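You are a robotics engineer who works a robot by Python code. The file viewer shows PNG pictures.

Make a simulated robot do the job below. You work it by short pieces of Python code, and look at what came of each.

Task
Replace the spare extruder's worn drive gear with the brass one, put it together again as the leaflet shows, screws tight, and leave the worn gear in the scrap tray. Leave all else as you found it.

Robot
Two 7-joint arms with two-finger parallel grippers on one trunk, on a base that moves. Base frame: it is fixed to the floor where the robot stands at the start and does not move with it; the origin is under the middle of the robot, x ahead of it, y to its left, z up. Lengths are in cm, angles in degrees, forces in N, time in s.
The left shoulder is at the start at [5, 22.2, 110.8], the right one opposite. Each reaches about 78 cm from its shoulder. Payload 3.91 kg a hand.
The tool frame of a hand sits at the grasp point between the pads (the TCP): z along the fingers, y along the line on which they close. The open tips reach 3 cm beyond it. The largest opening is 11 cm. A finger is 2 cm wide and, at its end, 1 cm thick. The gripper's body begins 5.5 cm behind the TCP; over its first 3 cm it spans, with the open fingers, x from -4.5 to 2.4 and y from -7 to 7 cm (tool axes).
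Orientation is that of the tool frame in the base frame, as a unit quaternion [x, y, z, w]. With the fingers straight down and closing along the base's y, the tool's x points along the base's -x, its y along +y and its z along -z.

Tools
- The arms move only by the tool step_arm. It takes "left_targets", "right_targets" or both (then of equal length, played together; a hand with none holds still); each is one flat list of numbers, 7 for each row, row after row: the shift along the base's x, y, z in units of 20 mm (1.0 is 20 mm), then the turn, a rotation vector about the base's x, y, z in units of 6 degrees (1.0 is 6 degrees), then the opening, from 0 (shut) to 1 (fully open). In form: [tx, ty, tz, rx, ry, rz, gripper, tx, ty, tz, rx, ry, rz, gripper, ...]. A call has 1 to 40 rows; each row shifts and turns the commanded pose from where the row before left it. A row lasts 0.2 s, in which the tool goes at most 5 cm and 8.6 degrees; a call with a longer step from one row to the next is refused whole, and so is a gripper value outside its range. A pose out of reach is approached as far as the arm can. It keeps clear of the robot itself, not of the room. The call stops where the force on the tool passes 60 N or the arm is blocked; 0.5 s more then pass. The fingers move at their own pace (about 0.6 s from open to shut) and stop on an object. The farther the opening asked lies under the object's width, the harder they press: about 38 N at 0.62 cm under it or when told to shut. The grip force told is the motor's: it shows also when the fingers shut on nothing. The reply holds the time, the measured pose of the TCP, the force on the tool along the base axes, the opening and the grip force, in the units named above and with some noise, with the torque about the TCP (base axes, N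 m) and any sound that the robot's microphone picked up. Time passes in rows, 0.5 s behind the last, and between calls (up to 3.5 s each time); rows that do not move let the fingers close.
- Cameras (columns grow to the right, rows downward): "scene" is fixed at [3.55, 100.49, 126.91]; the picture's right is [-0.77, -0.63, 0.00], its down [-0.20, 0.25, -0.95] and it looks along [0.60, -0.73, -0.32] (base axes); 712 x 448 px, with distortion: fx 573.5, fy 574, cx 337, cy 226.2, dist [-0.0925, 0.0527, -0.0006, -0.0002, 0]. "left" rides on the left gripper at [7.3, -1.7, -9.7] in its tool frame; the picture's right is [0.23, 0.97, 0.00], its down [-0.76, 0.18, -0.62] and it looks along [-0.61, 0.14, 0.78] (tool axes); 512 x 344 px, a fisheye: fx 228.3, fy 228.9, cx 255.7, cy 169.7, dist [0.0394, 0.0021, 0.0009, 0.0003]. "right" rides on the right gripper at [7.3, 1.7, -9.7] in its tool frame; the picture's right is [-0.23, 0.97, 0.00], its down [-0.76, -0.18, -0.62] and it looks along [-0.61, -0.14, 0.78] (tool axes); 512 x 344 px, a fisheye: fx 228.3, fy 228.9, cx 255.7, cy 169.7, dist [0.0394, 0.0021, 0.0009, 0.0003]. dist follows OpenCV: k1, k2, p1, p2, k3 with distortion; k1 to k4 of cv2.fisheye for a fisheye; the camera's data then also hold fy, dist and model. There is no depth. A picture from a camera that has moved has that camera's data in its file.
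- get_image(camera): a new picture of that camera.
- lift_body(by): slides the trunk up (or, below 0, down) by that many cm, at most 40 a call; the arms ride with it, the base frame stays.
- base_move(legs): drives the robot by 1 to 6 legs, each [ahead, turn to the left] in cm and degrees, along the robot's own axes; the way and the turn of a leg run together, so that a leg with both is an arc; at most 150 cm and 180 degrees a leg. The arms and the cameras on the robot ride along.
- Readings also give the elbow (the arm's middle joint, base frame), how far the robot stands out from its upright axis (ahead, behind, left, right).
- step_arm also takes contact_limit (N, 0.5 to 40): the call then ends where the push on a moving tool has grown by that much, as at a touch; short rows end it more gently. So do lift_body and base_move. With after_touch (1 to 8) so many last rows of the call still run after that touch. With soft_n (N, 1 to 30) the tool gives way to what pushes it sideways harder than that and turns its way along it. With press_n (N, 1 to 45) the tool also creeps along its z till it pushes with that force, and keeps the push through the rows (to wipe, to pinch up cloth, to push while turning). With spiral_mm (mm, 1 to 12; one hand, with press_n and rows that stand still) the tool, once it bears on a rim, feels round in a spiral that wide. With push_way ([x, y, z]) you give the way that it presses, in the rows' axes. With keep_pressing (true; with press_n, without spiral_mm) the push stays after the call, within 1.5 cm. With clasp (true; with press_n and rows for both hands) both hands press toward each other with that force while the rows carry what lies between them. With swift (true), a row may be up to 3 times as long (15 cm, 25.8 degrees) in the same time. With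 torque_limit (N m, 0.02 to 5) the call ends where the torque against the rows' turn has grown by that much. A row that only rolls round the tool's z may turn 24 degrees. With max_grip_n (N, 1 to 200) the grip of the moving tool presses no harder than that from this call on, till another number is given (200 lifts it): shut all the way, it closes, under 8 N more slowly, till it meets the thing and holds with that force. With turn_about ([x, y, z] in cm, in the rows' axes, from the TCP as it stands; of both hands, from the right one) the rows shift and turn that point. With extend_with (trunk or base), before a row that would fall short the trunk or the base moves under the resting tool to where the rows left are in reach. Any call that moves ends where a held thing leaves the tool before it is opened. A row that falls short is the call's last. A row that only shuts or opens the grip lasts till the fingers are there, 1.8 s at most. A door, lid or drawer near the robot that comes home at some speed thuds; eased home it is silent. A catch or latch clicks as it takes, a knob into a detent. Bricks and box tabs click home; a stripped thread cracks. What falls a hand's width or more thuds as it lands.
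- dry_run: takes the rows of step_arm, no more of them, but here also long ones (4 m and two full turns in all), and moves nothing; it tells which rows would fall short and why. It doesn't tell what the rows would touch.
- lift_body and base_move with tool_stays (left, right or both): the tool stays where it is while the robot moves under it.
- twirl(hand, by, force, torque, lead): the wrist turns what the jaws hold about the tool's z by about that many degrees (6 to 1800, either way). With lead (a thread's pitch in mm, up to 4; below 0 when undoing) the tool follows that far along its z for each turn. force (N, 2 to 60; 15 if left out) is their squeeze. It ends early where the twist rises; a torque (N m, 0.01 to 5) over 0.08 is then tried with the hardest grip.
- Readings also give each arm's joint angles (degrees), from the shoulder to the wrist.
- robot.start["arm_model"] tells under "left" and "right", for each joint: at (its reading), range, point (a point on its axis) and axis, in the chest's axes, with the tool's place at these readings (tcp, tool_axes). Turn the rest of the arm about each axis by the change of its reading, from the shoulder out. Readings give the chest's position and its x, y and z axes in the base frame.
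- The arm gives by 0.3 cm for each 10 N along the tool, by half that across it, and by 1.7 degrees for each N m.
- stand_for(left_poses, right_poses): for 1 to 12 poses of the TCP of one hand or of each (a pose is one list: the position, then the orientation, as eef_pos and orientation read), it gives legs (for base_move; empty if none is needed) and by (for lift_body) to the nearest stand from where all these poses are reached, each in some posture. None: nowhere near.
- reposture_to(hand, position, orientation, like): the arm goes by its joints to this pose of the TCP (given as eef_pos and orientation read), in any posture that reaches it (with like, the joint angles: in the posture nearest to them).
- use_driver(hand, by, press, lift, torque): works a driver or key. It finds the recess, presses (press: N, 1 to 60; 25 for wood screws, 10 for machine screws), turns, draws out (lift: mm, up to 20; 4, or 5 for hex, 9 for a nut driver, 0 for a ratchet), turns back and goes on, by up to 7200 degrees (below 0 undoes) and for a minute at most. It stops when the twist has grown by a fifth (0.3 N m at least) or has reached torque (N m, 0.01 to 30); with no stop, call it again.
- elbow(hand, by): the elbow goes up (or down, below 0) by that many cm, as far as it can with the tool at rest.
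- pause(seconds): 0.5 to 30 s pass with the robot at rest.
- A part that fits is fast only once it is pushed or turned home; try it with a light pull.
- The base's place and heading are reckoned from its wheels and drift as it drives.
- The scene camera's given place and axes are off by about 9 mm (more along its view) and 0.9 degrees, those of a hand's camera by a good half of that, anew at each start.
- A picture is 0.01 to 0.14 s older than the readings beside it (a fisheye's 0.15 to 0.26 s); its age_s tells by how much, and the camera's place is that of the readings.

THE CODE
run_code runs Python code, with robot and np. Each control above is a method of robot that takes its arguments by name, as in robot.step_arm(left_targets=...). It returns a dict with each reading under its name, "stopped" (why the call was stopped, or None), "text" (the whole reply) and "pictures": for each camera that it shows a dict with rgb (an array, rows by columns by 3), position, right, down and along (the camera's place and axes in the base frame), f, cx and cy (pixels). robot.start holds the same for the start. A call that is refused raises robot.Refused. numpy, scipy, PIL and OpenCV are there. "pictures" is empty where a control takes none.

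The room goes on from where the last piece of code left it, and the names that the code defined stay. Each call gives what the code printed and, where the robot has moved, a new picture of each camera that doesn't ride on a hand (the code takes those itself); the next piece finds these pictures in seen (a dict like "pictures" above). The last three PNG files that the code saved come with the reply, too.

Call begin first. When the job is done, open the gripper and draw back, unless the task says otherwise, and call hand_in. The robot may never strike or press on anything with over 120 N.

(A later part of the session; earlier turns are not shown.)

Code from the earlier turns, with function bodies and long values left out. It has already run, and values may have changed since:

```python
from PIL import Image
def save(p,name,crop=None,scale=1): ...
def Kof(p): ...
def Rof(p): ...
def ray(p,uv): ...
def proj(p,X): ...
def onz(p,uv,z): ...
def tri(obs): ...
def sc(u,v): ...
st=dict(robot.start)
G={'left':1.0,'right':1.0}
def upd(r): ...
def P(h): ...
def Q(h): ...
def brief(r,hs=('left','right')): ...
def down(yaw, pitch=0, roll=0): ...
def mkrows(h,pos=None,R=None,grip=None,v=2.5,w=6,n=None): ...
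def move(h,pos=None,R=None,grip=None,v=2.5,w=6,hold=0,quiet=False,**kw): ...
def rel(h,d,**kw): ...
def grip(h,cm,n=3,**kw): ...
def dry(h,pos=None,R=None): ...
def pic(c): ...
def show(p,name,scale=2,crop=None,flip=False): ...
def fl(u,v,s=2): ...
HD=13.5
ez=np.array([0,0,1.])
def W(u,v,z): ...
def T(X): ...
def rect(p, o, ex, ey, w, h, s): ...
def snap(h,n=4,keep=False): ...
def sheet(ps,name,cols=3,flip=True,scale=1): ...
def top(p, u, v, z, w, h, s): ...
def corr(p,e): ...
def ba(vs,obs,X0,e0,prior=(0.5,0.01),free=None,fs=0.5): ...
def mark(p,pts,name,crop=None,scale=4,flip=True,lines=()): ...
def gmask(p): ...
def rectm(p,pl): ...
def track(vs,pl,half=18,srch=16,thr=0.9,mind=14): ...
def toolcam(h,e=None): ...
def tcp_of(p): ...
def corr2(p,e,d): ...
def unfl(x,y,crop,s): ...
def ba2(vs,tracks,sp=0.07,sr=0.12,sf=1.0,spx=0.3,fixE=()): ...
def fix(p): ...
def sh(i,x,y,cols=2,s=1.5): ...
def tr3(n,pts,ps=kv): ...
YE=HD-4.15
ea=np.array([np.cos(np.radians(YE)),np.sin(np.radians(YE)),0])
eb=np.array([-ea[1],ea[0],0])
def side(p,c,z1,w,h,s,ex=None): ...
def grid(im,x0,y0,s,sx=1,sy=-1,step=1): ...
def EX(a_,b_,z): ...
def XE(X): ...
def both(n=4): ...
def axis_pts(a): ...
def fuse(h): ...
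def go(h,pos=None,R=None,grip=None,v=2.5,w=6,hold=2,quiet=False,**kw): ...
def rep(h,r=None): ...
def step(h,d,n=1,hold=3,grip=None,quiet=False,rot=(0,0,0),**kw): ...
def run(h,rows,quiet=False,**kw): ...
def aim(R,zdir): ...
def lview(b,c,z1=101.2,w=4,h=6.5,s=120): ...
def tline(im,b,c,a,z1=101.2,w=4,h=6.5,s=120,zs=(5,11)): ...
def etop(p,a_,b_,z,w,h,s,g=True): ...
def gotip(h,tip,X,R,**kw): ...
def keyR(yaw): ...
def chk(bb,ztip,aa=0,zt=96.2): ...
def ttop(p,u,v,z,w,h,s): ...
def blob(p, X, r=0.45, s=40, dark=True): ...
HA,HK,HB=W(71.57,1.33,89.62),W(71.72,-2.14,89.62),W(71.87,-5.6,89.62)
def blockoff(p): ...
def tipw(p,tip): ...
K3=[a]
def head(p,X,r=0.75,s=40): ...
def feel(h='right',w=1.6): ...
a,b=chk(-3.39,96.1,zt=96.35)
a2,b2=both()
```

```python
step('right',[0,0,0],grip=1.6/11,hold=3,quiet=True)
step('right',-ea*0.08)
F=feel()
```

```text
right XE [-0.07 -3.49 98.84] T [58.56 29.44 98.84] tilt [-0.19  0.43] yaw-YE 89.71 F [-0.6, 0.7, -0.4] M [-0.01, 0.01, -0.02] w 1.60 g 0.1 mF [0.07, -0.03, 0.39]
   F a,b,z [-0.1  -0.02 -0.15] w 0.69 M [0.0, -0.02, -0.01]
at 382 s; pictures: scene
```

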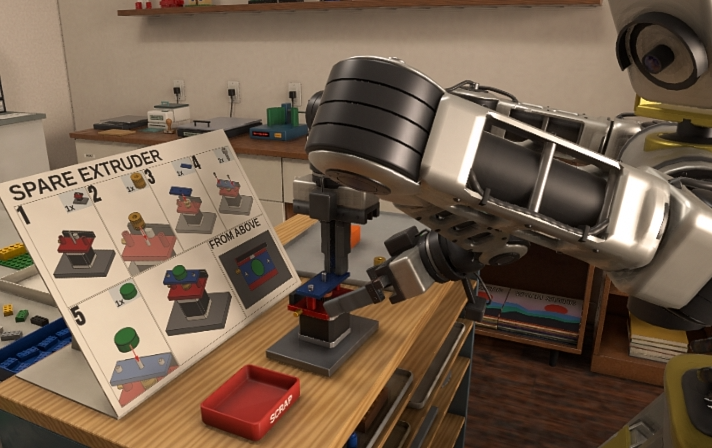

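```python
REF_R=fix(snap('right',8))
r=upd(robot.twirl(hand='right',by=-1080,force=15,lead=-0.7)); rep('right',r); print(r['time_s'])
a,b=both()
Image.fromarray(lview(b,EX(0,-3.39,0),z1=99.7,w=6,h=6)).save('b.png')
```

```text
right XE [ 0.02 -3.47 99.45] T [58.64 29.45 99.45] tilt [-0.34 -0.36] yaw-YE -139.54 F [0.2, 0.6, 0.5] M [0.04, -0.02, -0.03] w 0.68 g 29.6
   >> fingers rolled: -670.0 | strokes: 5 | stopped: it has come off its thread and is still held
424.3
at 424 s; pictures: scene, b.png
```

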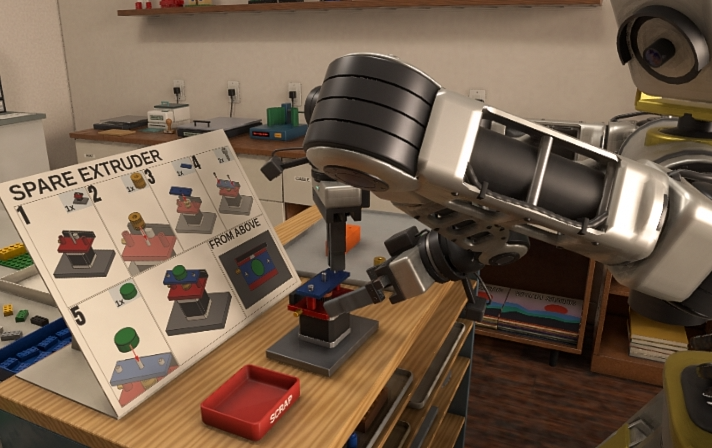

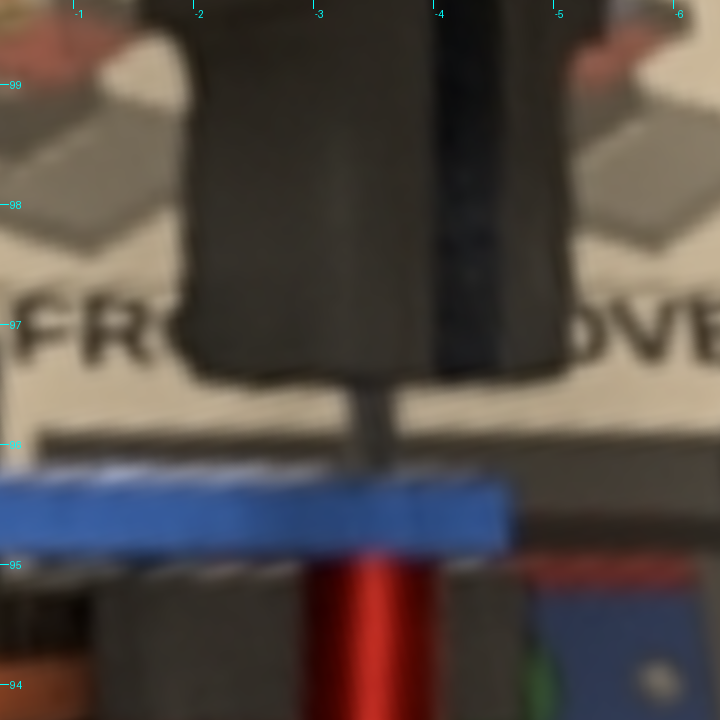

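```python
step('right',[0,0,1.2],n=8,grip=0,contact_limit=3)
a,b=both(); ims=[tline(lview(b,EX(0,-3.39,0),z1=100.2,w=4,h=5.5),b,EX(0,-3.39,0),a,z1=100.2,zs=(2,5))]
step('right',[0,0,0.8],n=2)
for yaw in (180,90):
    go('right',None,down(YE+yaw),w=8)
    a,b=both(); ims.append(tline(lview(b,EX(0,-3.39,0),z1=100.2,w=4,h=5.5),b,EX(0,-3.39,0),a,z1=100.2,zs=(2,5)))
sheet(ims,'b.png',flip=False)
mark(a,[],'a.png',(205,95,295,170),10);
```

```text
right XE [ -0.    -3.53 100.82] T [ 58.62  29.39 100.82] tilt [-0.24 -0.36] yaw-YE -139.54 F [0.2, 0.0, -0.4] M [-0.01, -0.01, 0.0] w 0.68 g 29.2 mF [-0.26, -0.11, 0.15]
right XE [ -0.04  -3.42 101.45] T [ 58.6   29.5  101.45] tilt [-0.28 -0.4 ] yaw-YE -139.48 F [-0.2, 0.4, 0.4] M [0.02, 0.01, -0.01] w 0.68 g 29.3 mF [-0.12, 0.25, -0.07]
right XE [ -0.02  -3.42 101.48] T [ 58.61  29.5  101.48] tilt [-0.11 -0.03] yaw-YE -179.87 F [-0.1, 0.3, 0.5] M [0.01, 0.03, 0.0] w 0.68 g 29.6 mF [-0.04, 0.0, 0.37]
right XE [ -0.05  -3.46 101.54] T [ 58.58  29.47 101.54] tilt [0.2  0.05] yaw-YE 89.99 F [0.4, 0.0, -0.3] M [-0.01, -0.01, -0.02] w 0.68 g 29.3 mF [-0.1, 0.17, 0.32]
at 432 s; pictures: scene, b.png, a.png
```

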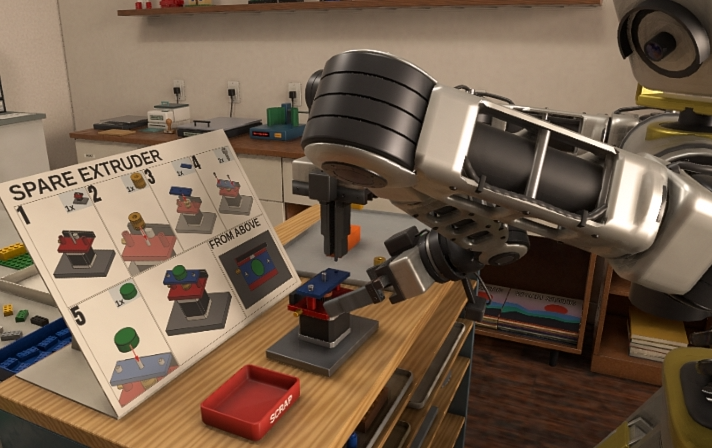

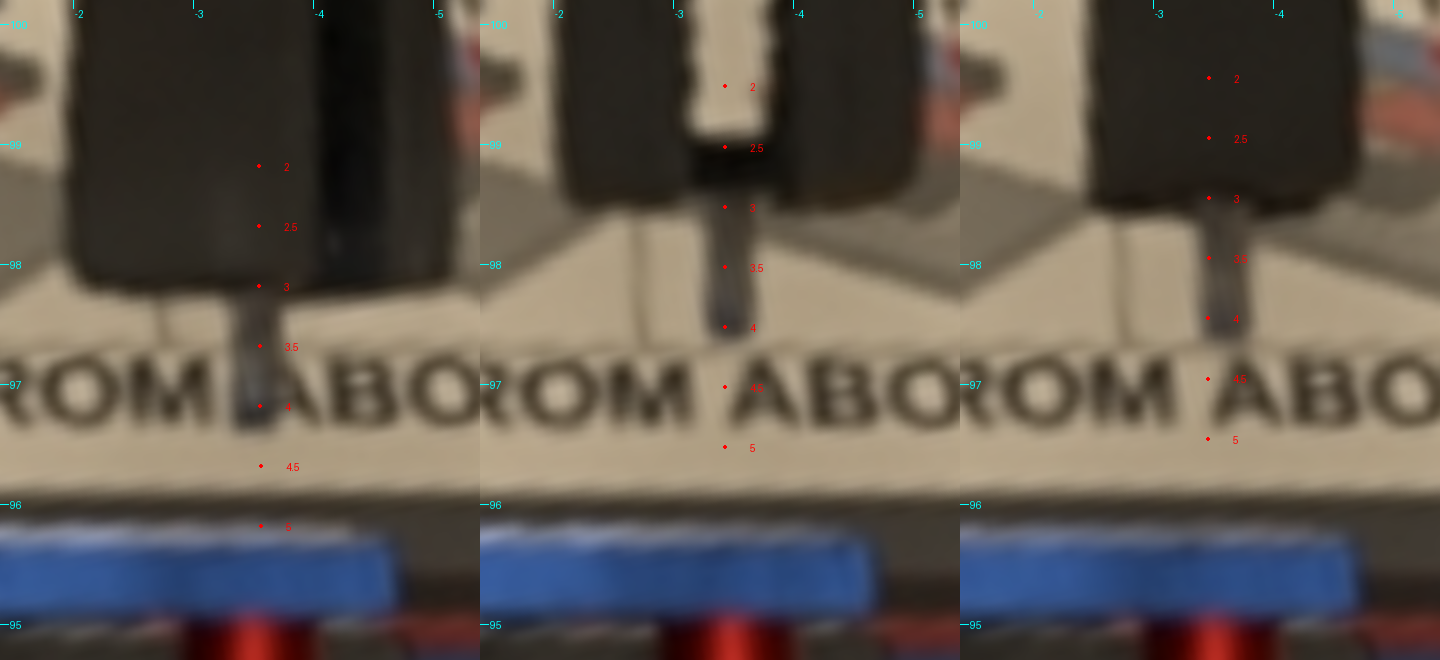

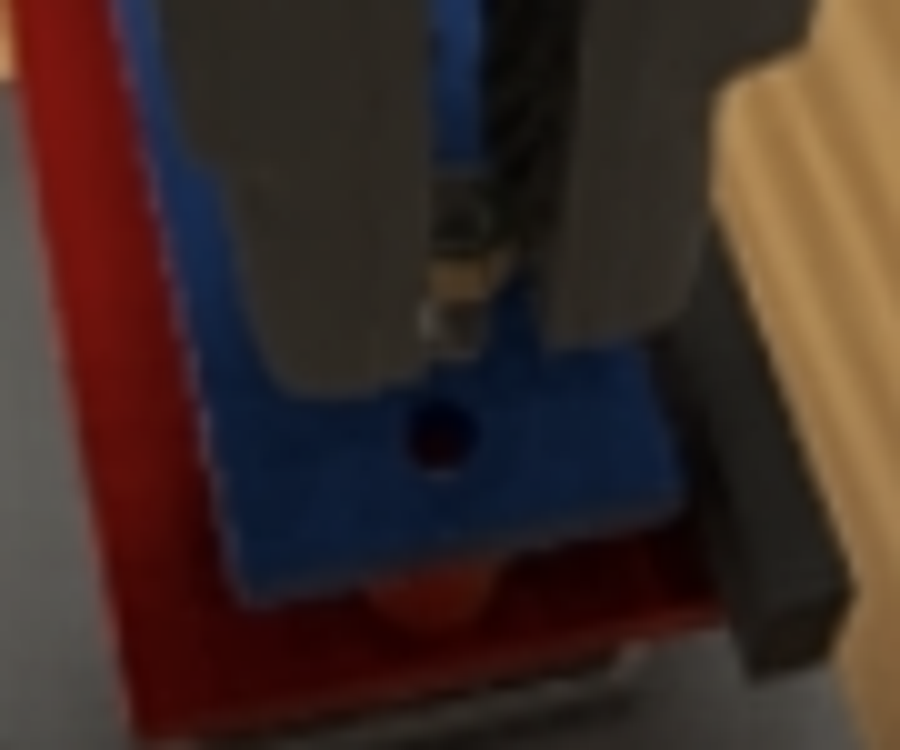

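```python
def intool(uv,z,h='right'):
    tc=toolcam(h); d=ray(tc,uv); return tc['position']+d*(z-tc['position'][2])/d[2]
cr=(205,95,295,170)
print(intool(unfl(455,335,cr,10),4.13),intool(unfl(462,213,cr,10),2.45))
HOLD_R=a
STIP=np.array([0.07,0.0,4.13])
step('right',[0,0,3],n=2,quiet=True)
go('right',W(71.87,-5.7,104.5),down(HD+92.5),v=3)
gotip('right',STIP,HB+ez*5,down(HD+92.5),v=1.5,contact_limit=4)
gotip('right',STIP,HB+ez*1.8,down(HD+92.5),v=1,contact_limit=4)
a=fix(snap('right',8)); X,dd=blob(a,HB); print(T(X),dd,T(tipw(a,STIP)))
mark(a,[(proj(a,tipw(a,STIP)),'cyan'),(proj(a,X),'lime')],'a.png',(185,75,315,190),8);
```

```text
[ 0.06 -0.03  4.13] [ 0.11 -0.03  2.45]
right XE [ 15.77 -37.63 104.43] T [ 71.88  -5.76 104.43] tilt [-0.17 -0.17] yaw-YE 96.21 F [-0.6, -0.8, -1.5] M [-0.05, -0.02, -0.02] w 0.68 g 29.5 mF [0.11, -0.38, 0.02]
right XE [ 15.8  -37.36  98.85] T [71.94 -5.49 98.85] tilt [-0.1  -0.31] yaw-YE 96.79 F [-0.3, 0.1, -0.4] M [0.0, 0.02, 0.02] w 0.68 g 29.8 mF [-0.52, 0.17, -0.18]
right XE [ 15.64 -37.44  95.55] T [71.77 -5.55 95.55] tilt [0.1  0.46] yaw-YE 96.71 F [0.4, 0.6, 0.3] M [0.01, 0.0, 0.0] w 0.68 g 29.2 mF [-0.38, 0.04, 0.18]
[71.88 -5.62 89.62] 0.5695266821474785 [71.79 -5.59 91.42]
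at 442 s; pictures: scene, a.png
```

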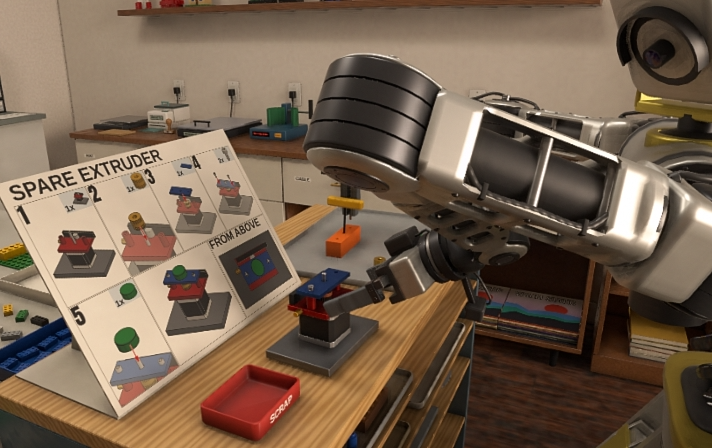

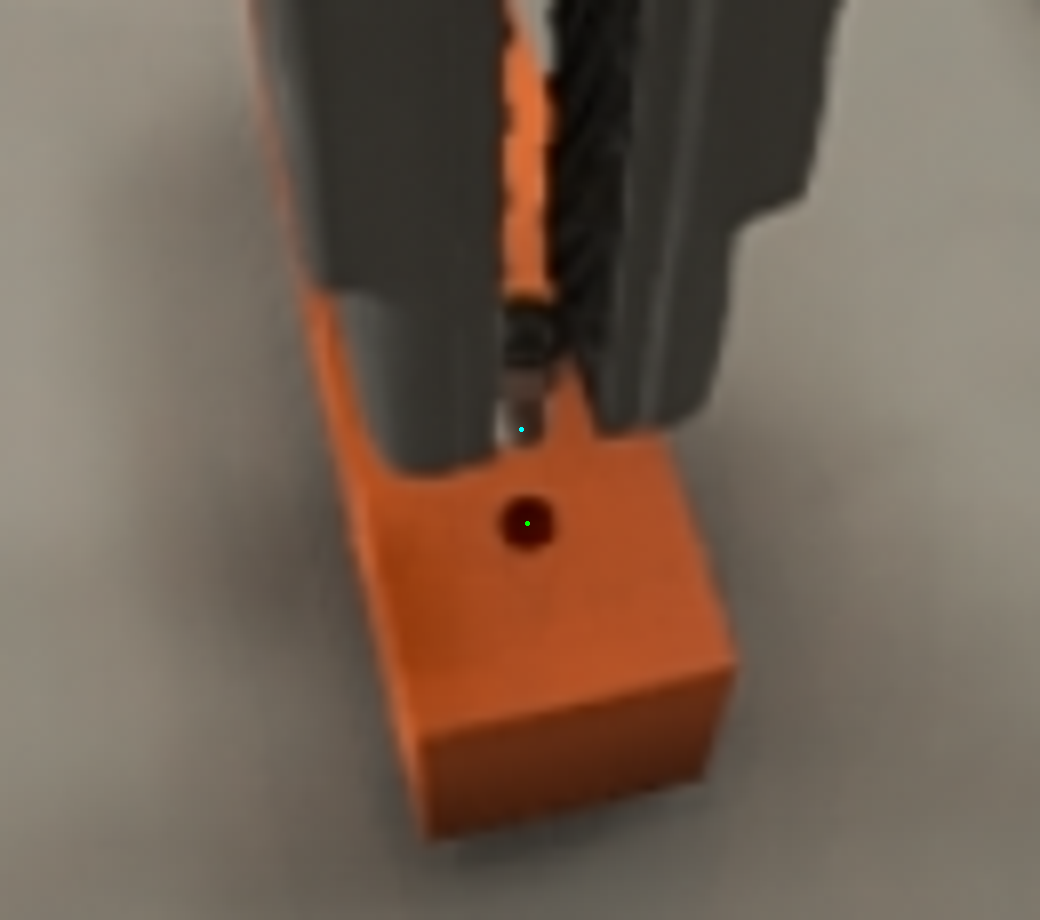

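```python
d=X-tipw(a,STIP); d[2]=-0.8; step('right',d,n=3)
a=fix(snap('right',8)); X,dd=blob(a,HB,r=0.4); d=X-tipw(a,STIP); print(T(d),dd); d[2]=0
mark(a,[(proj(a,tipw(a,STIP)),'cyan'),(proj(a,X),'lime')],'a.png',(215,95,285,160),12);
```

```text
right XE [ 15.91 -37.35  94.74] T [72.05 -5.49 94.74] tilt [0.09 0.44] yaw-YE 96.77 F [0.0, 0.2, 0.3] M [-0.02, 0.0, 0.0] w 0.68 g 30.1 mF [0.12, -0.01, -0.07]
[-0.1   0.04 -0.99] 0.5818784471541161
at 443 s; pictures: scene, a.png
```

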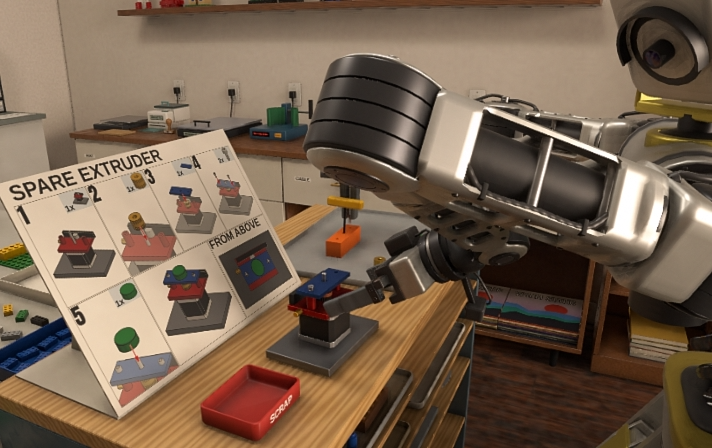

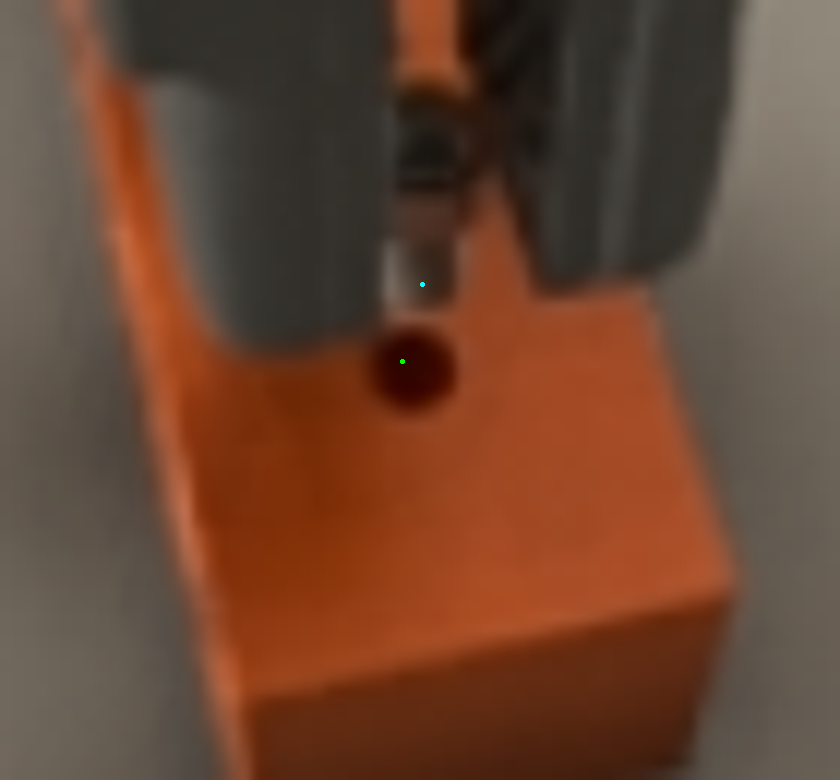

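```python
X=onz(a,unfl(413,368,(215,95,285,160),12),89.62); d=X-tipw(a,STIP); print(T(d)); d[2]=0
r=step('right',d-ez*0.6,n=3)
r=step('right',[0,0,-1.45],n=14,contact_limit=2)
a=fix(snap('right',4)); print(T(tipw(a,STIP)))
mark(a,[],'a.png',(185,75,315,190),8);
```

```text
[-0.04 -0.03 -0.99]
right XE [ 15.75 -37.54  94.21] T [71.87 -5.67 94.21] tilt [0.09 0.45] yaw-YE 96.74 F [0.6, 0.1, 0.3] M [0.0, -0.03, -0.04] w 0.68 g 29.3 mF [0.22, 0.05, -0.17]
right XE [ 15.66 -37.44  92.7 ] T [71.79 -5.56 92.7 ] tilt [0.1  0.43] yaw-YE 96.77 F [-0.4, -0.4, 0.0] M [-0.02, 0.0, -0.02] w 0.68 g 29.5 mF [0.25, 0.7, -0.32]
[71.8  -5.6  88.56]
at 448 s; pictures: scene, a.png
```

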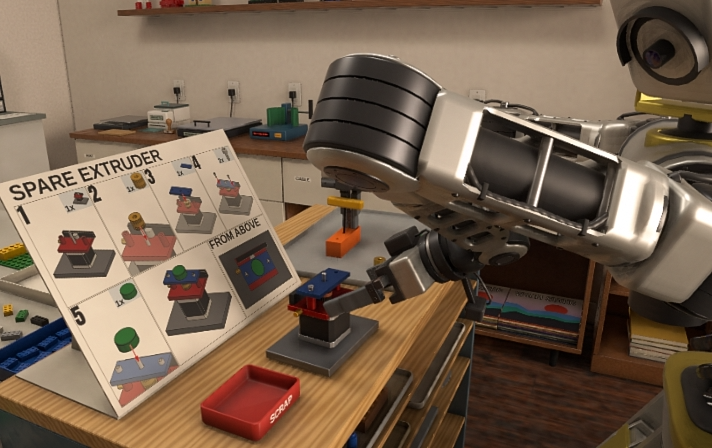

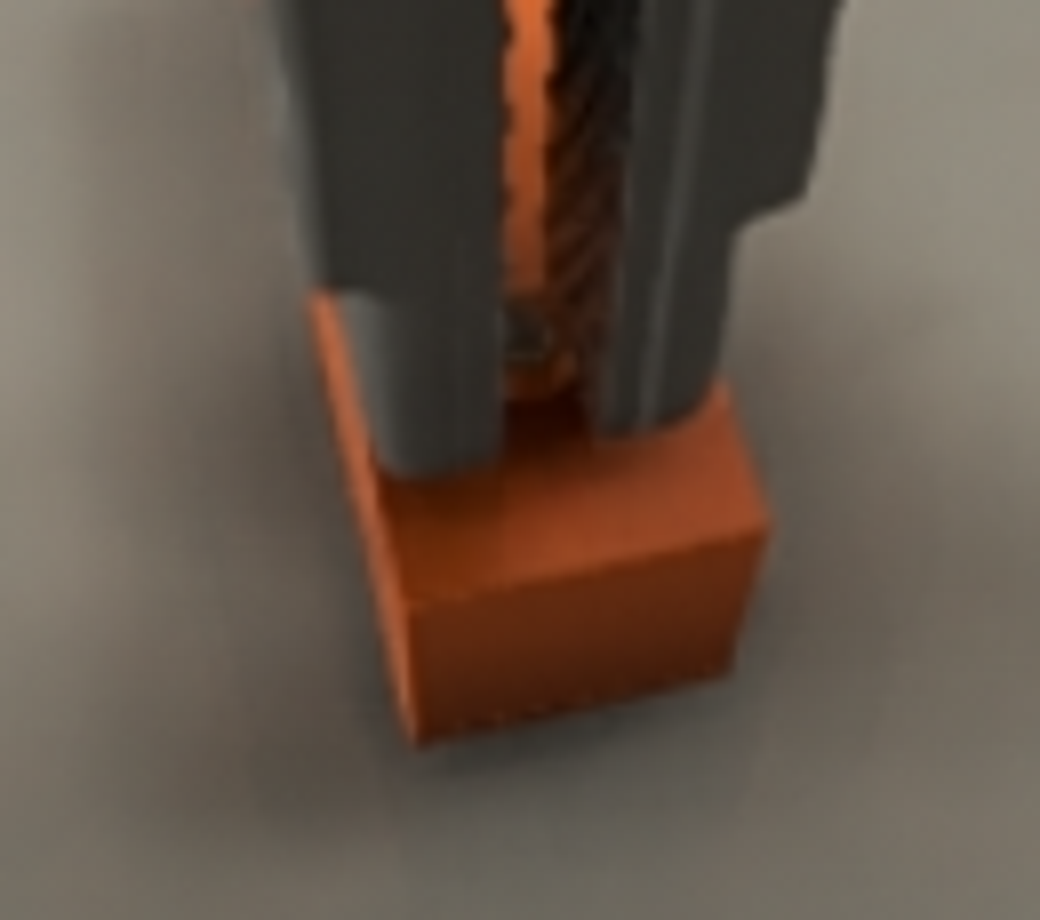

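```python
SB_REST=fuse('right')
step('right',[0,0,0],grip=1.6/11,hold=4,quiet=True)
step('right',[0,0,3],n=3,contact_limit=4)
a=fix(snap('right',4)); mark(a,[],'b.png',(185,75,315,190),6)
step('right',[0,0,8],n=4,quiet=True)
go('right',EX(0,3.39,104),down(YE+90),v=3,quiet=True)
go('right',EX(-0.04,3.33,100.5),down(YE+90),v=1.5)
a,b=chk(3.39,96.1,zt=96.35)
```

```text
right XE [ 15.75 -37.32  95.67] T [71.89 -5.44 95.67] tilt [0.04 0.47] yaw-YE 96.68 F [-0.1, -0.5, -0.4] M [-0.03, -0.01, -0.06] w 1.58 g 0.1 mF [0.22, -0.28, -0.09]
right XE [ -0.06   3.51 100.53] T [ 59.07  36.42 100.53] tilt [0.28 0.16] yaw-YE 89.81 F [-0.2, 0.6, 0.1] M [0.02, 0.02, 0.0] w 1.58 g 0.1 mF [-0.09, 0.04, -0.45]
at 457 s; pictures: scene, b.png, a.png
```

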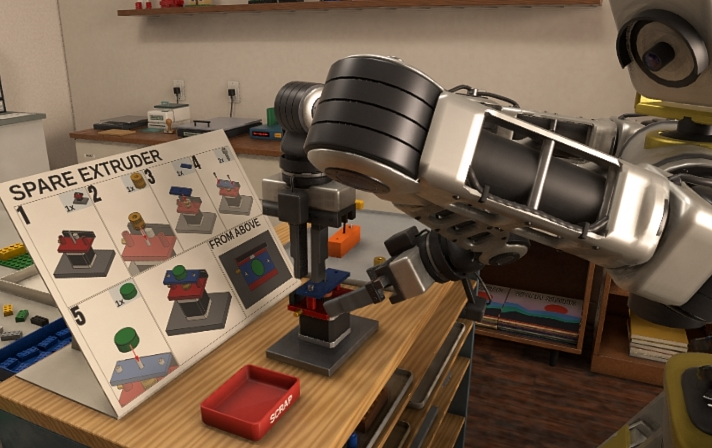

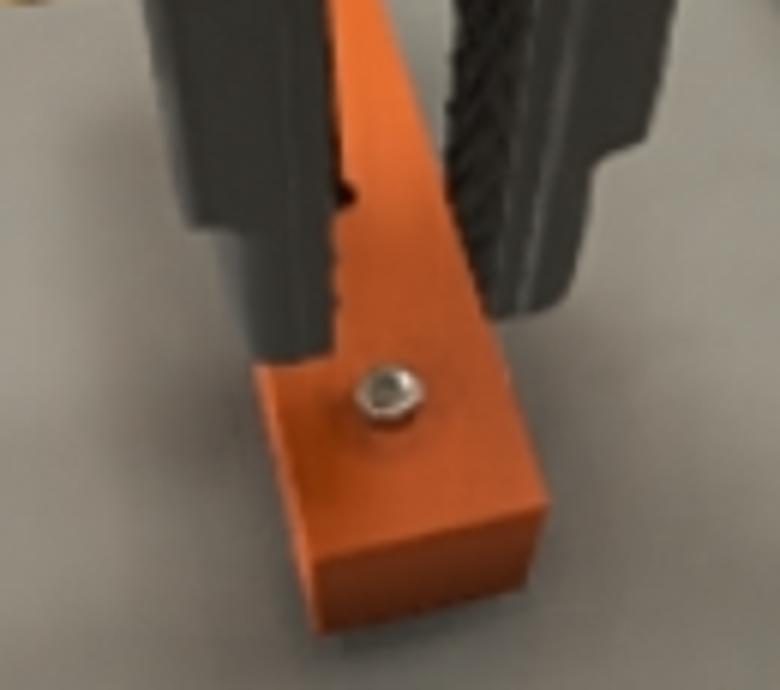

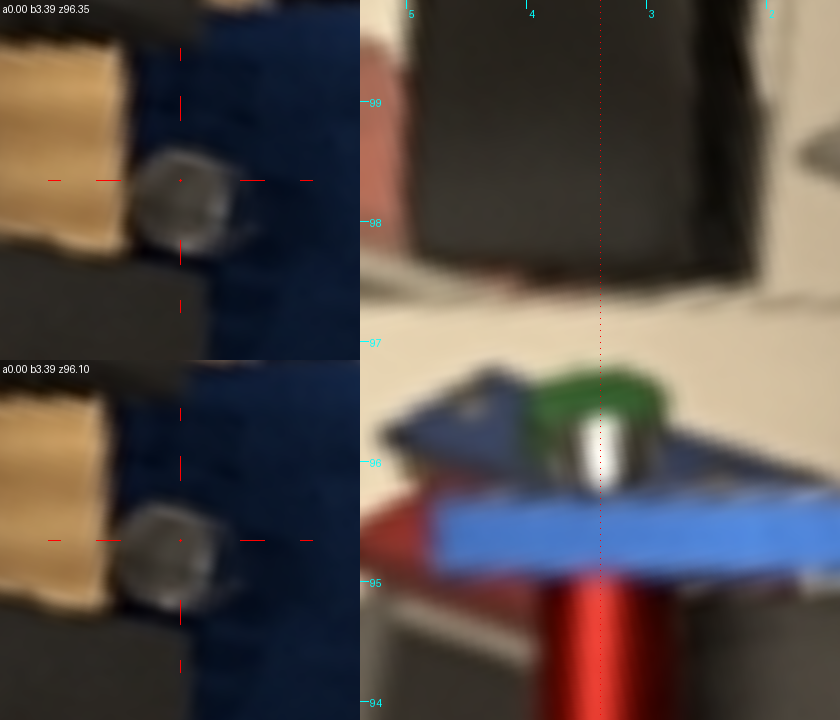

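```python
step('right',-eb*0.2-ea*0.13-ez*1.68,n=5,contact_limit=4)
def centre(yawstep=-90):
    for k in range(2):
        for it in range(3):
            F=feel(); step('right',[0,0,0],grip=1.6/11,hold=3,quiet=True)
            y=Q('right').apply([0,1,0]); f=F@y
            if abs(f)<0.7: break
            step('right',y*(np.sign(f)*0.04+f*0.02),quiet=True)
        step('right',[0,0,0],rot=(0,0,yawstep*(1 if k==0 else -1)),n=8)
centre()
F=feel()
```

```text
right XE [-0.1   3.29 98.94] T [59.02 36.21 98.94] tilt [0.26 0.07] yaw-YE 89.77 F [-0.8, -0.4, -0.6] M [0.02, -0.03, 0.02] w 1.58 g 0.0 mF [-0.07, -0.58, 0.03]
   F a,b,z [1.46 0.34 0.09] w 0.73 M [0.02, -0.08, 0.01]
   F a,b,z [-0.16 -0.25 -0.06] w 0.71 M [0.01, -0.01, 0.0]
right XE [-0.14  3.27 98.89] T [58.97 36.19 98.89] tilt [-0.02 -0.31] yaw-YE -0.50 F [-0.8, 0.1, 0.7] M [0.0, 0.02, 0.02] w 1.60 g 0.1 mF [0.03, 0.33, 0.14]
   F a,b,z [-0.18 -0.61  0.33] w 0.65 M [-0.06, 0.01, 0.03]
right XE [-0.05  3.33 98.95] T [59.07 36.24 98.95] tilt [0.18 0.03] yaw-YE 89.66 F [1.1, -0.4, 0.2] M [0.0, 0.02, -0.01] w 1.58 g 0.0 mF [0.07, -0.39, -0.34]
   F a,b,z [0.32 0.27 0.26] w 0.71 M [0.01, 0.0, -0.01]
at 479 s; pictures: scene
```

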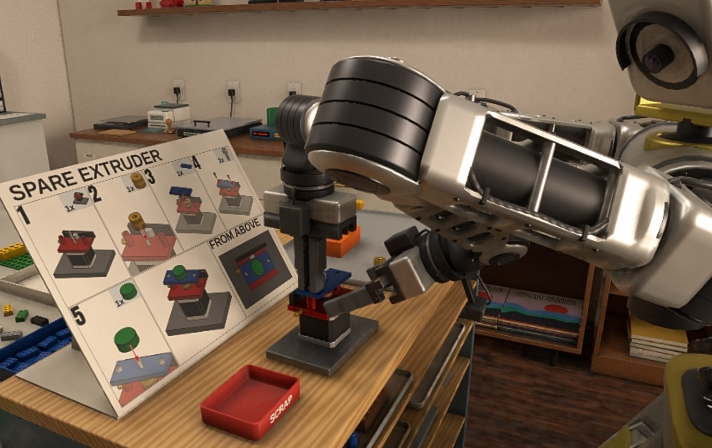

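```python
r=upd(robot.twirl(hand='right',by=-1260,force=15,lead=-0.7)); rep('right',r); print(r['time_s'])
G['right']=0 if st['right_width']<0.9 else st['right_width']/11
a,b=both()
Image.fromarray(lview(b,EX(0,3.39,0),z1=99.7,w=6,h=6)).save('b.png')
```

```text
right XE [-0.03  3.34 99.83] T [59.09 36.25 99.83] tilt [0.27 0.04] yaw-YE -139.76 F [0.6, 0.3, -0.4] M [-0.01, -0.02, 0.01] w 0.71 g 29.9
   >> fingers rolled: -850.0 | strokes: 6 | stopped: it has come off its thread and is still held
551.7
at 552 s; pictures: scene, b.png
```

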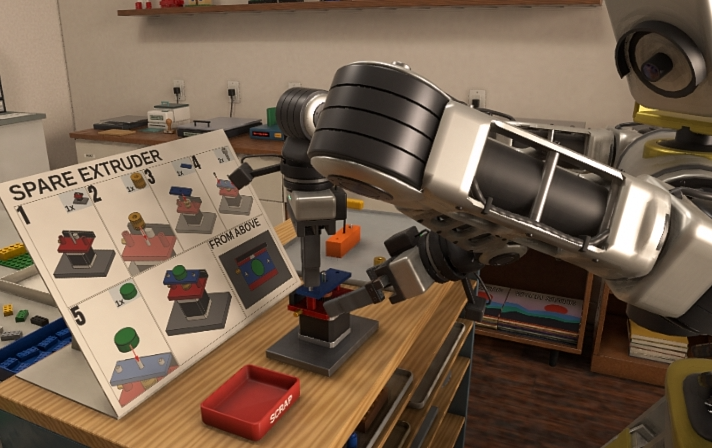

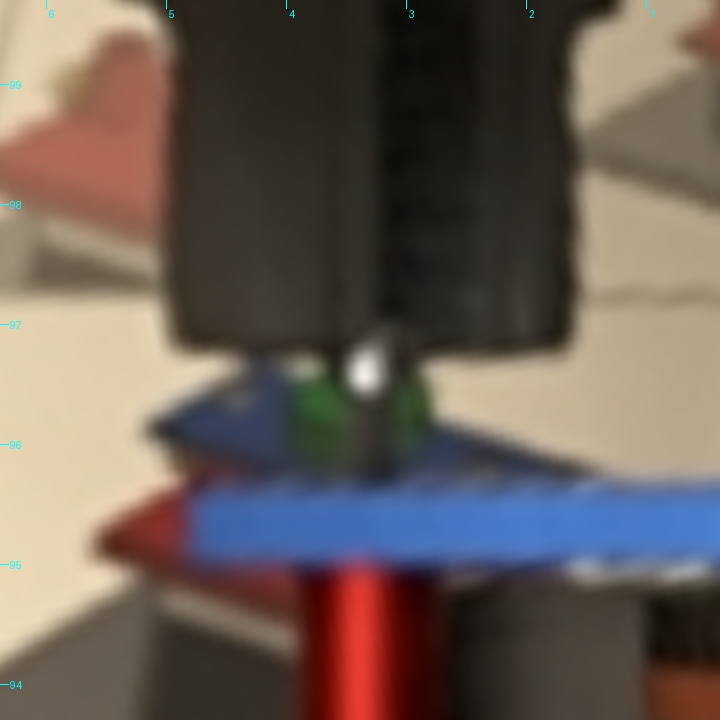

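```python
step('right',[0,0,-0.6],n=8,contact_limit=2)
step('right',[0,0,0],grip=1.6/11,hold=4,quiet=True)
go('right',None,down(YE+180),w=8)
a,b=both()
Image.fromarray(lview(b,EX(0,3.39,0),z1=99.7,w=6,h=6)).save('b.png')
```

```text
[stopped] stopped in row 7 (right hand): the force on the tool changed by as much as was asked; the commanded pose now l
right XE [-0.06  3.32 99.37] T [59.06 36.23 99.37] tilt [0.31 0.03] yaw-YE -139.75 F [1.1, 0.8, 0.4] M [0.03, -0.05, 0.04] w 0.70 g 29.0
   >> stopped in row 7 (right hand): the force on the tool changed by as much as was asked; the commanded pose now lies on the row's line, as far along as the tool got
right XE [-0.09  3.37 99.48] T [59.03 36.28 99.48] tilt [0.05 0.22] yaw-YE -179.90 F [0.2, 0.0, 0.2] M [0.01, -0.01, -0.02] w 1.61 g 0.1 mF [0.1, -0.01, -0.28]
at 557 s; pictures: scene, b.png
```

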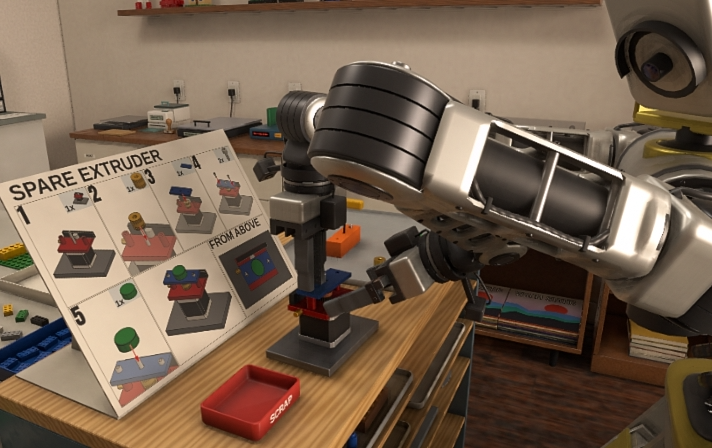

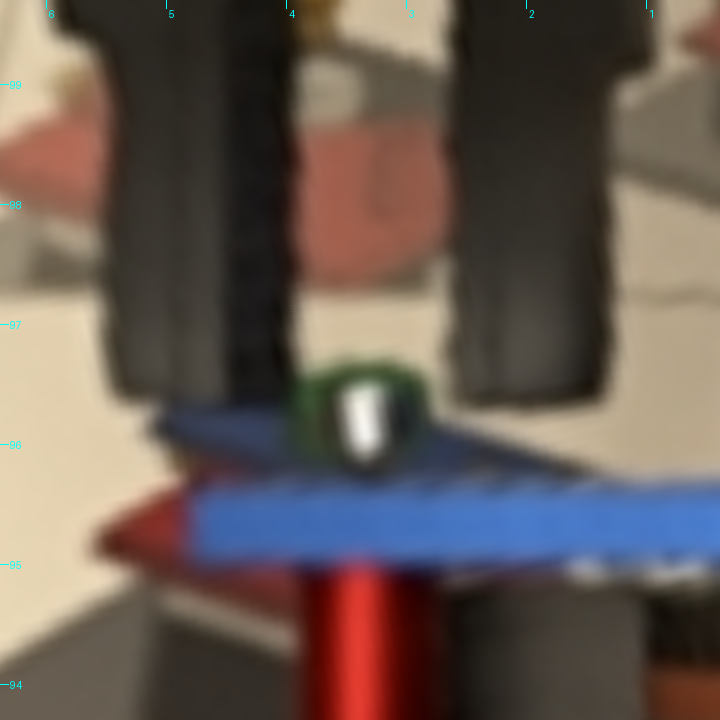

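```python
step('right',[0,0,-0.48],n=3,contact_limit=3)
F=feel()
r=step('right',[0,0,1.4],n=12,contact_limit=2.5)
if not r['stopped']:
    step('right',[0,0,1.0],n=2)
    ims=[]
    for yaw in (180,90,0):
        go('right',None,down(YE+yaw),w=8)
        a,b=both(); ims.append(tline(lview(b,EX(0,3.39,0),z1=100.2,w=4,h=5.5),b,EX(0,3.39,0),a,z1=100.2,zs=(2,5)))
    sheet(ims,'b.png',flip=False)
    mark(a,[(proj(a,tipw(a,STIP)),'cyan')],'a.png',(215,95,285,160),12);
```

```text
right XE [-0.08  3.31 98.91] T [59.03 36.22 98.91] tilt [0.1  0.21] yaw-YE -179.85 F [0.0, -0.6, -0.2] M [0.01, -0.03, -0.02] w 1.61 g 0.1 mF [-0.05, 0.05, -0.34]
   F a,b,z [0.53 1.72 0.09] w 0.67 M [0.06, -0.01, -0.01]
   [stopped] stopped in row 3 (right hand): the force on the tool changed by as much as was asked; the commanded pose now l
right XE [-0.05  3.39 98.86] T [59.07 36.31 98.86] tilt [0.1  0.22] yaw-YE -179.82 F [0.1, -0.5, 0.8] M [0.07, 0.02, 0.0] w 0.67 g 37.4
   >> stopped in row 3 (right hand): the force on the tool changed by as much as was asked; the commanded pose now lies on the row's line, as far along as the tool got
at 562 s; pictures: scene
```

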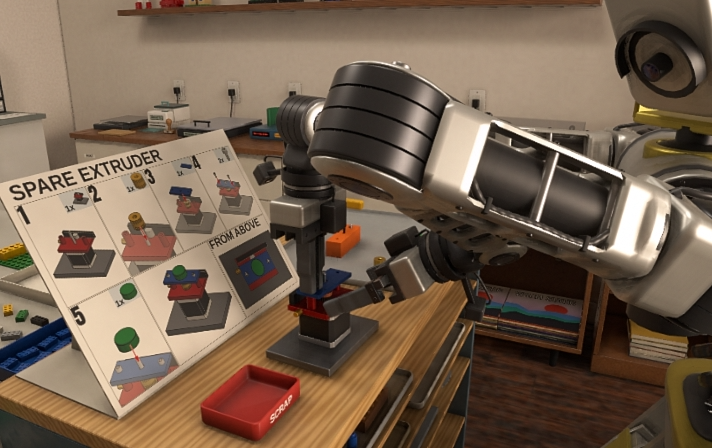

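```python
print(st['right_joint angles'])
step('right',[0,0,0.02],rot=(0,0,50),n=8)
r=step('right',[0,0,1.4],n=12,contact_limit=2.5)
a,b=both()
Image.fromarray(lview(b,EX(0,3.39,0),z1=99.7,w=6,h=6)).save('b.png')
```

```text
[92.3, -15.9, -73.8, 49.8, 81.5, -103.0, -110.3]
right XE [-0.06  3.34 98.87] T [59.06 36.25 98.87] tilt [-0.03  0.05] yaw-YE -129.91 F [0.9, -0.1, 0.0] M [0.0, 0.01, -0.05] w 0.68 g 37.9 mF [-0.08, 0.01, 0.05]
   [stopped] stopped in row 3 (right hand): the force on the tool changed by as much as was asked; the commanded pose now l
right XE [-0.06  3.33 98.87] T [59.06 36.25 98.87] tilt [-0.02  0.05] yaw-YE -130.01 F [-0.1, -0.1, 0.1] M [0.02, -0.02, 0.02] w 0.68 g 38.1
   >> stopped in row 3 (right hand): the force on the tool changed by as much as was asked; the commanded pose now lies on the row's line, as far along as the tool got
at 566 s; pictures: scene, b.png
```

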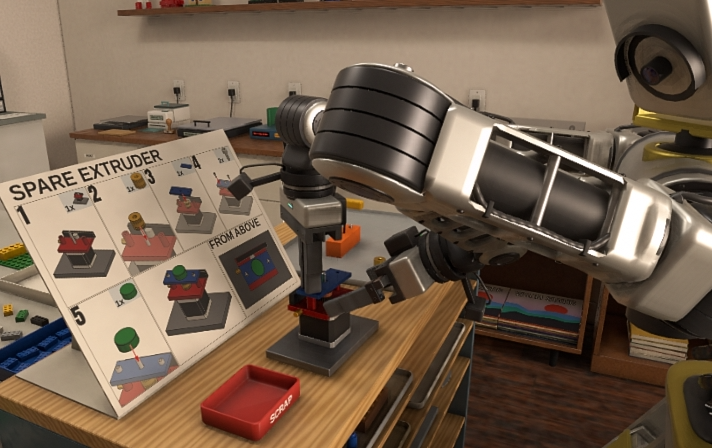

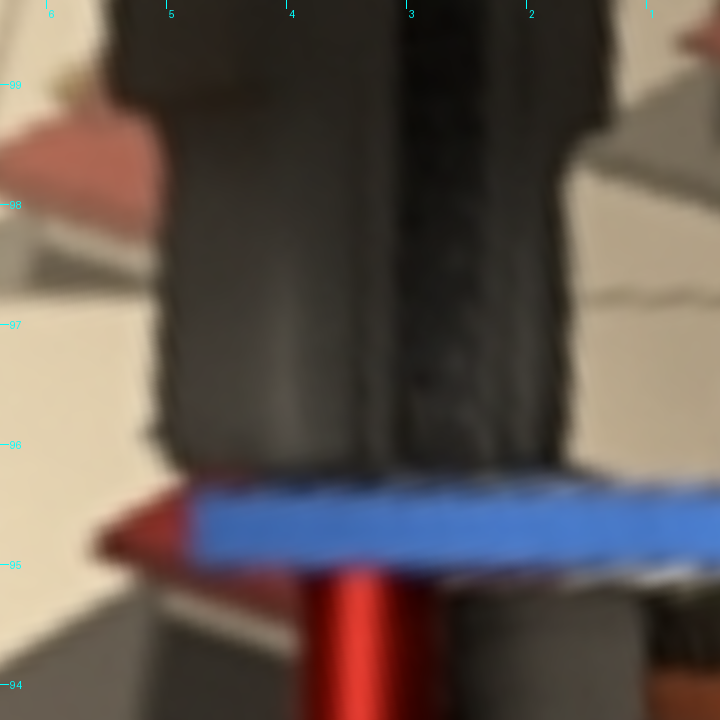

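```python
step('right',[0,0,0],grip=1.6/11,hold=4,quiet=True)
step('right',[0,0,0],rot=(0,0,-200),n=12)
F=feel()
free=False
for k in range(3):
    step('right',[0,0,0.012],rot=(0,0,62),n=6,quiet=True)
    r=step('right',[0,0,0.5],n=6,contact_limit=2.5)
    if not r['stopped']: free=True;break
print(free)
a,b=both()
Image.fromarray(lview(b,EX(0,3.39,0),z1=99.7,w=6,h=6)).save('b.png')
```

```text
right XE [-0.12  3.36 98.86] T [59.   36.28 98.86] tilt [ 0.15 -0.12] yaw-YE 30.06 F [-0.2, 0.3, 0.1] M [0.01, -0.01, 0.0] w 1.59 g 0.0 mF [0.16, -0.14, -0.09]
   F a,b,z [-0.32 -0.33 -0.06] w 0.7 M [-0.01, 0.03, 0.02]
   [stopped] stopped in row 4 (right hand): the force on the tool changed by as much as was asked; the commanded pose now l
right XE [-0.06  3.35 98.82] T [59.06 36.26 98.82] tilt [-0.07  0.23] yaw-YE 91.88 F [-0.1, -0.2, 0.7] M [0.01, -0.03, 0.03] w 0.70 g 37.9
   >> stopped in row 4 (right hand): the force on the tool changed by as much as was asked; the commanded pose now lies on the row's line, as far along as the tool got
right XE [-0.15  3.26 99.51] T [58.97 36.18 99.51] tilt [-0.1   0.09] yaw-YE 153.88 F [-0.4, -0.1, -0.2] M [-0.03, 0.0, -0.03] w 0.71 g 37.6 mF [-0.38, 0.17, -0.05]
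True
at 580 s; pictures: scene, b.png
```

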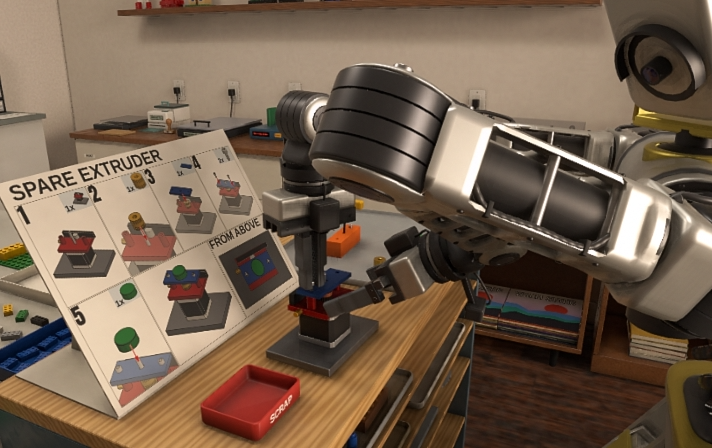

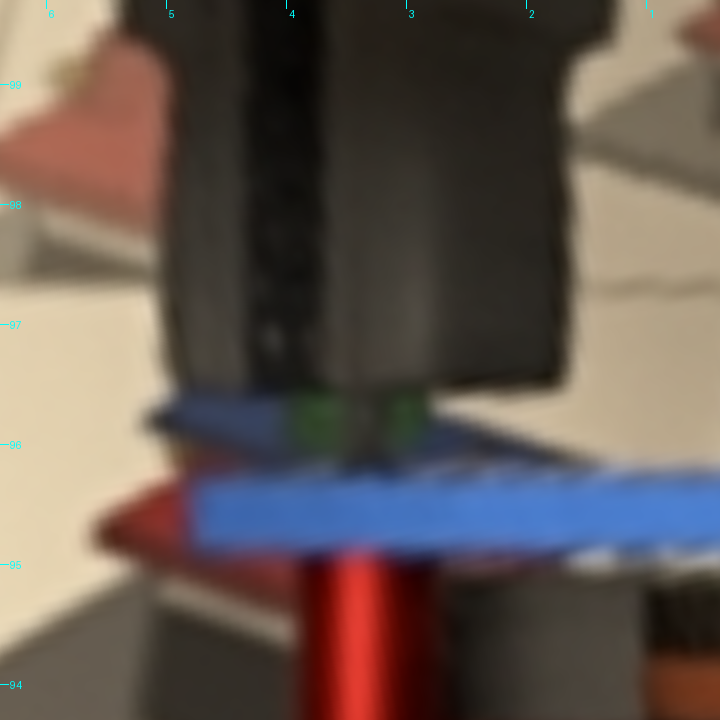

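```python
r=step('right',[0,0,1.0],n=8,contact_limit=2.5)
step('right',[0,0,1.0],n=2)
ims=[]
for yaw in (180,90,0):
    go('right',None,down(YE+yaw),w=8)
    a,b=both(); ims.append(tline(lview(b,EX(0,3.39,0),z1=100.2,w=4,h=5.5),b,EX(0,3.39,0),a,z1=100.2,zs=(2,5)))
sheet(ims,'b.png',flip=False)
mark(a,[(proj(a,tipw(a,STIP)),'cyan')],'a.png',(215,95,285,160),12);
print(st['right_joint angles'])
```

```text
right XE [ -0.15   3.34 100.39] T [ 58.97  36.26 100.39] tilt [-0.04  0.11] yaw-YE 153.83 F [-0.5, -0.4, -0.2] M [0.01, 0.04, -0.02] w 0.71 g 38.8 mF [0.24, -0.06, -0.33]
right XE [ -0.13   3.4  101.36] T [ 59.    36.31 101.36] tilt [-0.01  0.04] yaw-YE 153.83 F [-0.7, -0.8, 0.3] M [0.0, 0.04, -0.04] w 0.71 g 38.2 mF [-0.15, -0.17, -0.04]
right XE [ -0.15   3.42 101.33] T [ 58.97  36.34 101.33] tilt [-0.11 -0.01] yaw-YE -179.93 F [0.5, -0.7, 0.0] M [-0.05, -0.03, 0.02] w 0.71 g 38.1 mF [-0.56, -0.23, 0.3]
right XE [ -0.11   3.46 101.34] T [ 59.02  36.38 101.34] tilt [ 0.15 -0.07] yaw-YE 90.00 F [0.1, 0.0, 0.1] M [0.02, -0.02, 0.02] w 0.71 g 37.6 mF [0.23, 0.42, -0.2]
right XE [ -0.06   3.37 101.37] T [ 59.06  36.28 101.37] tilt [-0.24  0.3 ] yaw-YE 0.01 F [-0.3, 0.7, -0.2] M [0.02, -0.02, 0.01] w 0.71 g 38.0 mF [0.22, -0.09, -0.23]
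[96.6, -16.5, -75.6, 47.1, 86.5, -103.3, 68.8]
at 591 s; pictures: scene, b.png, a.png
```

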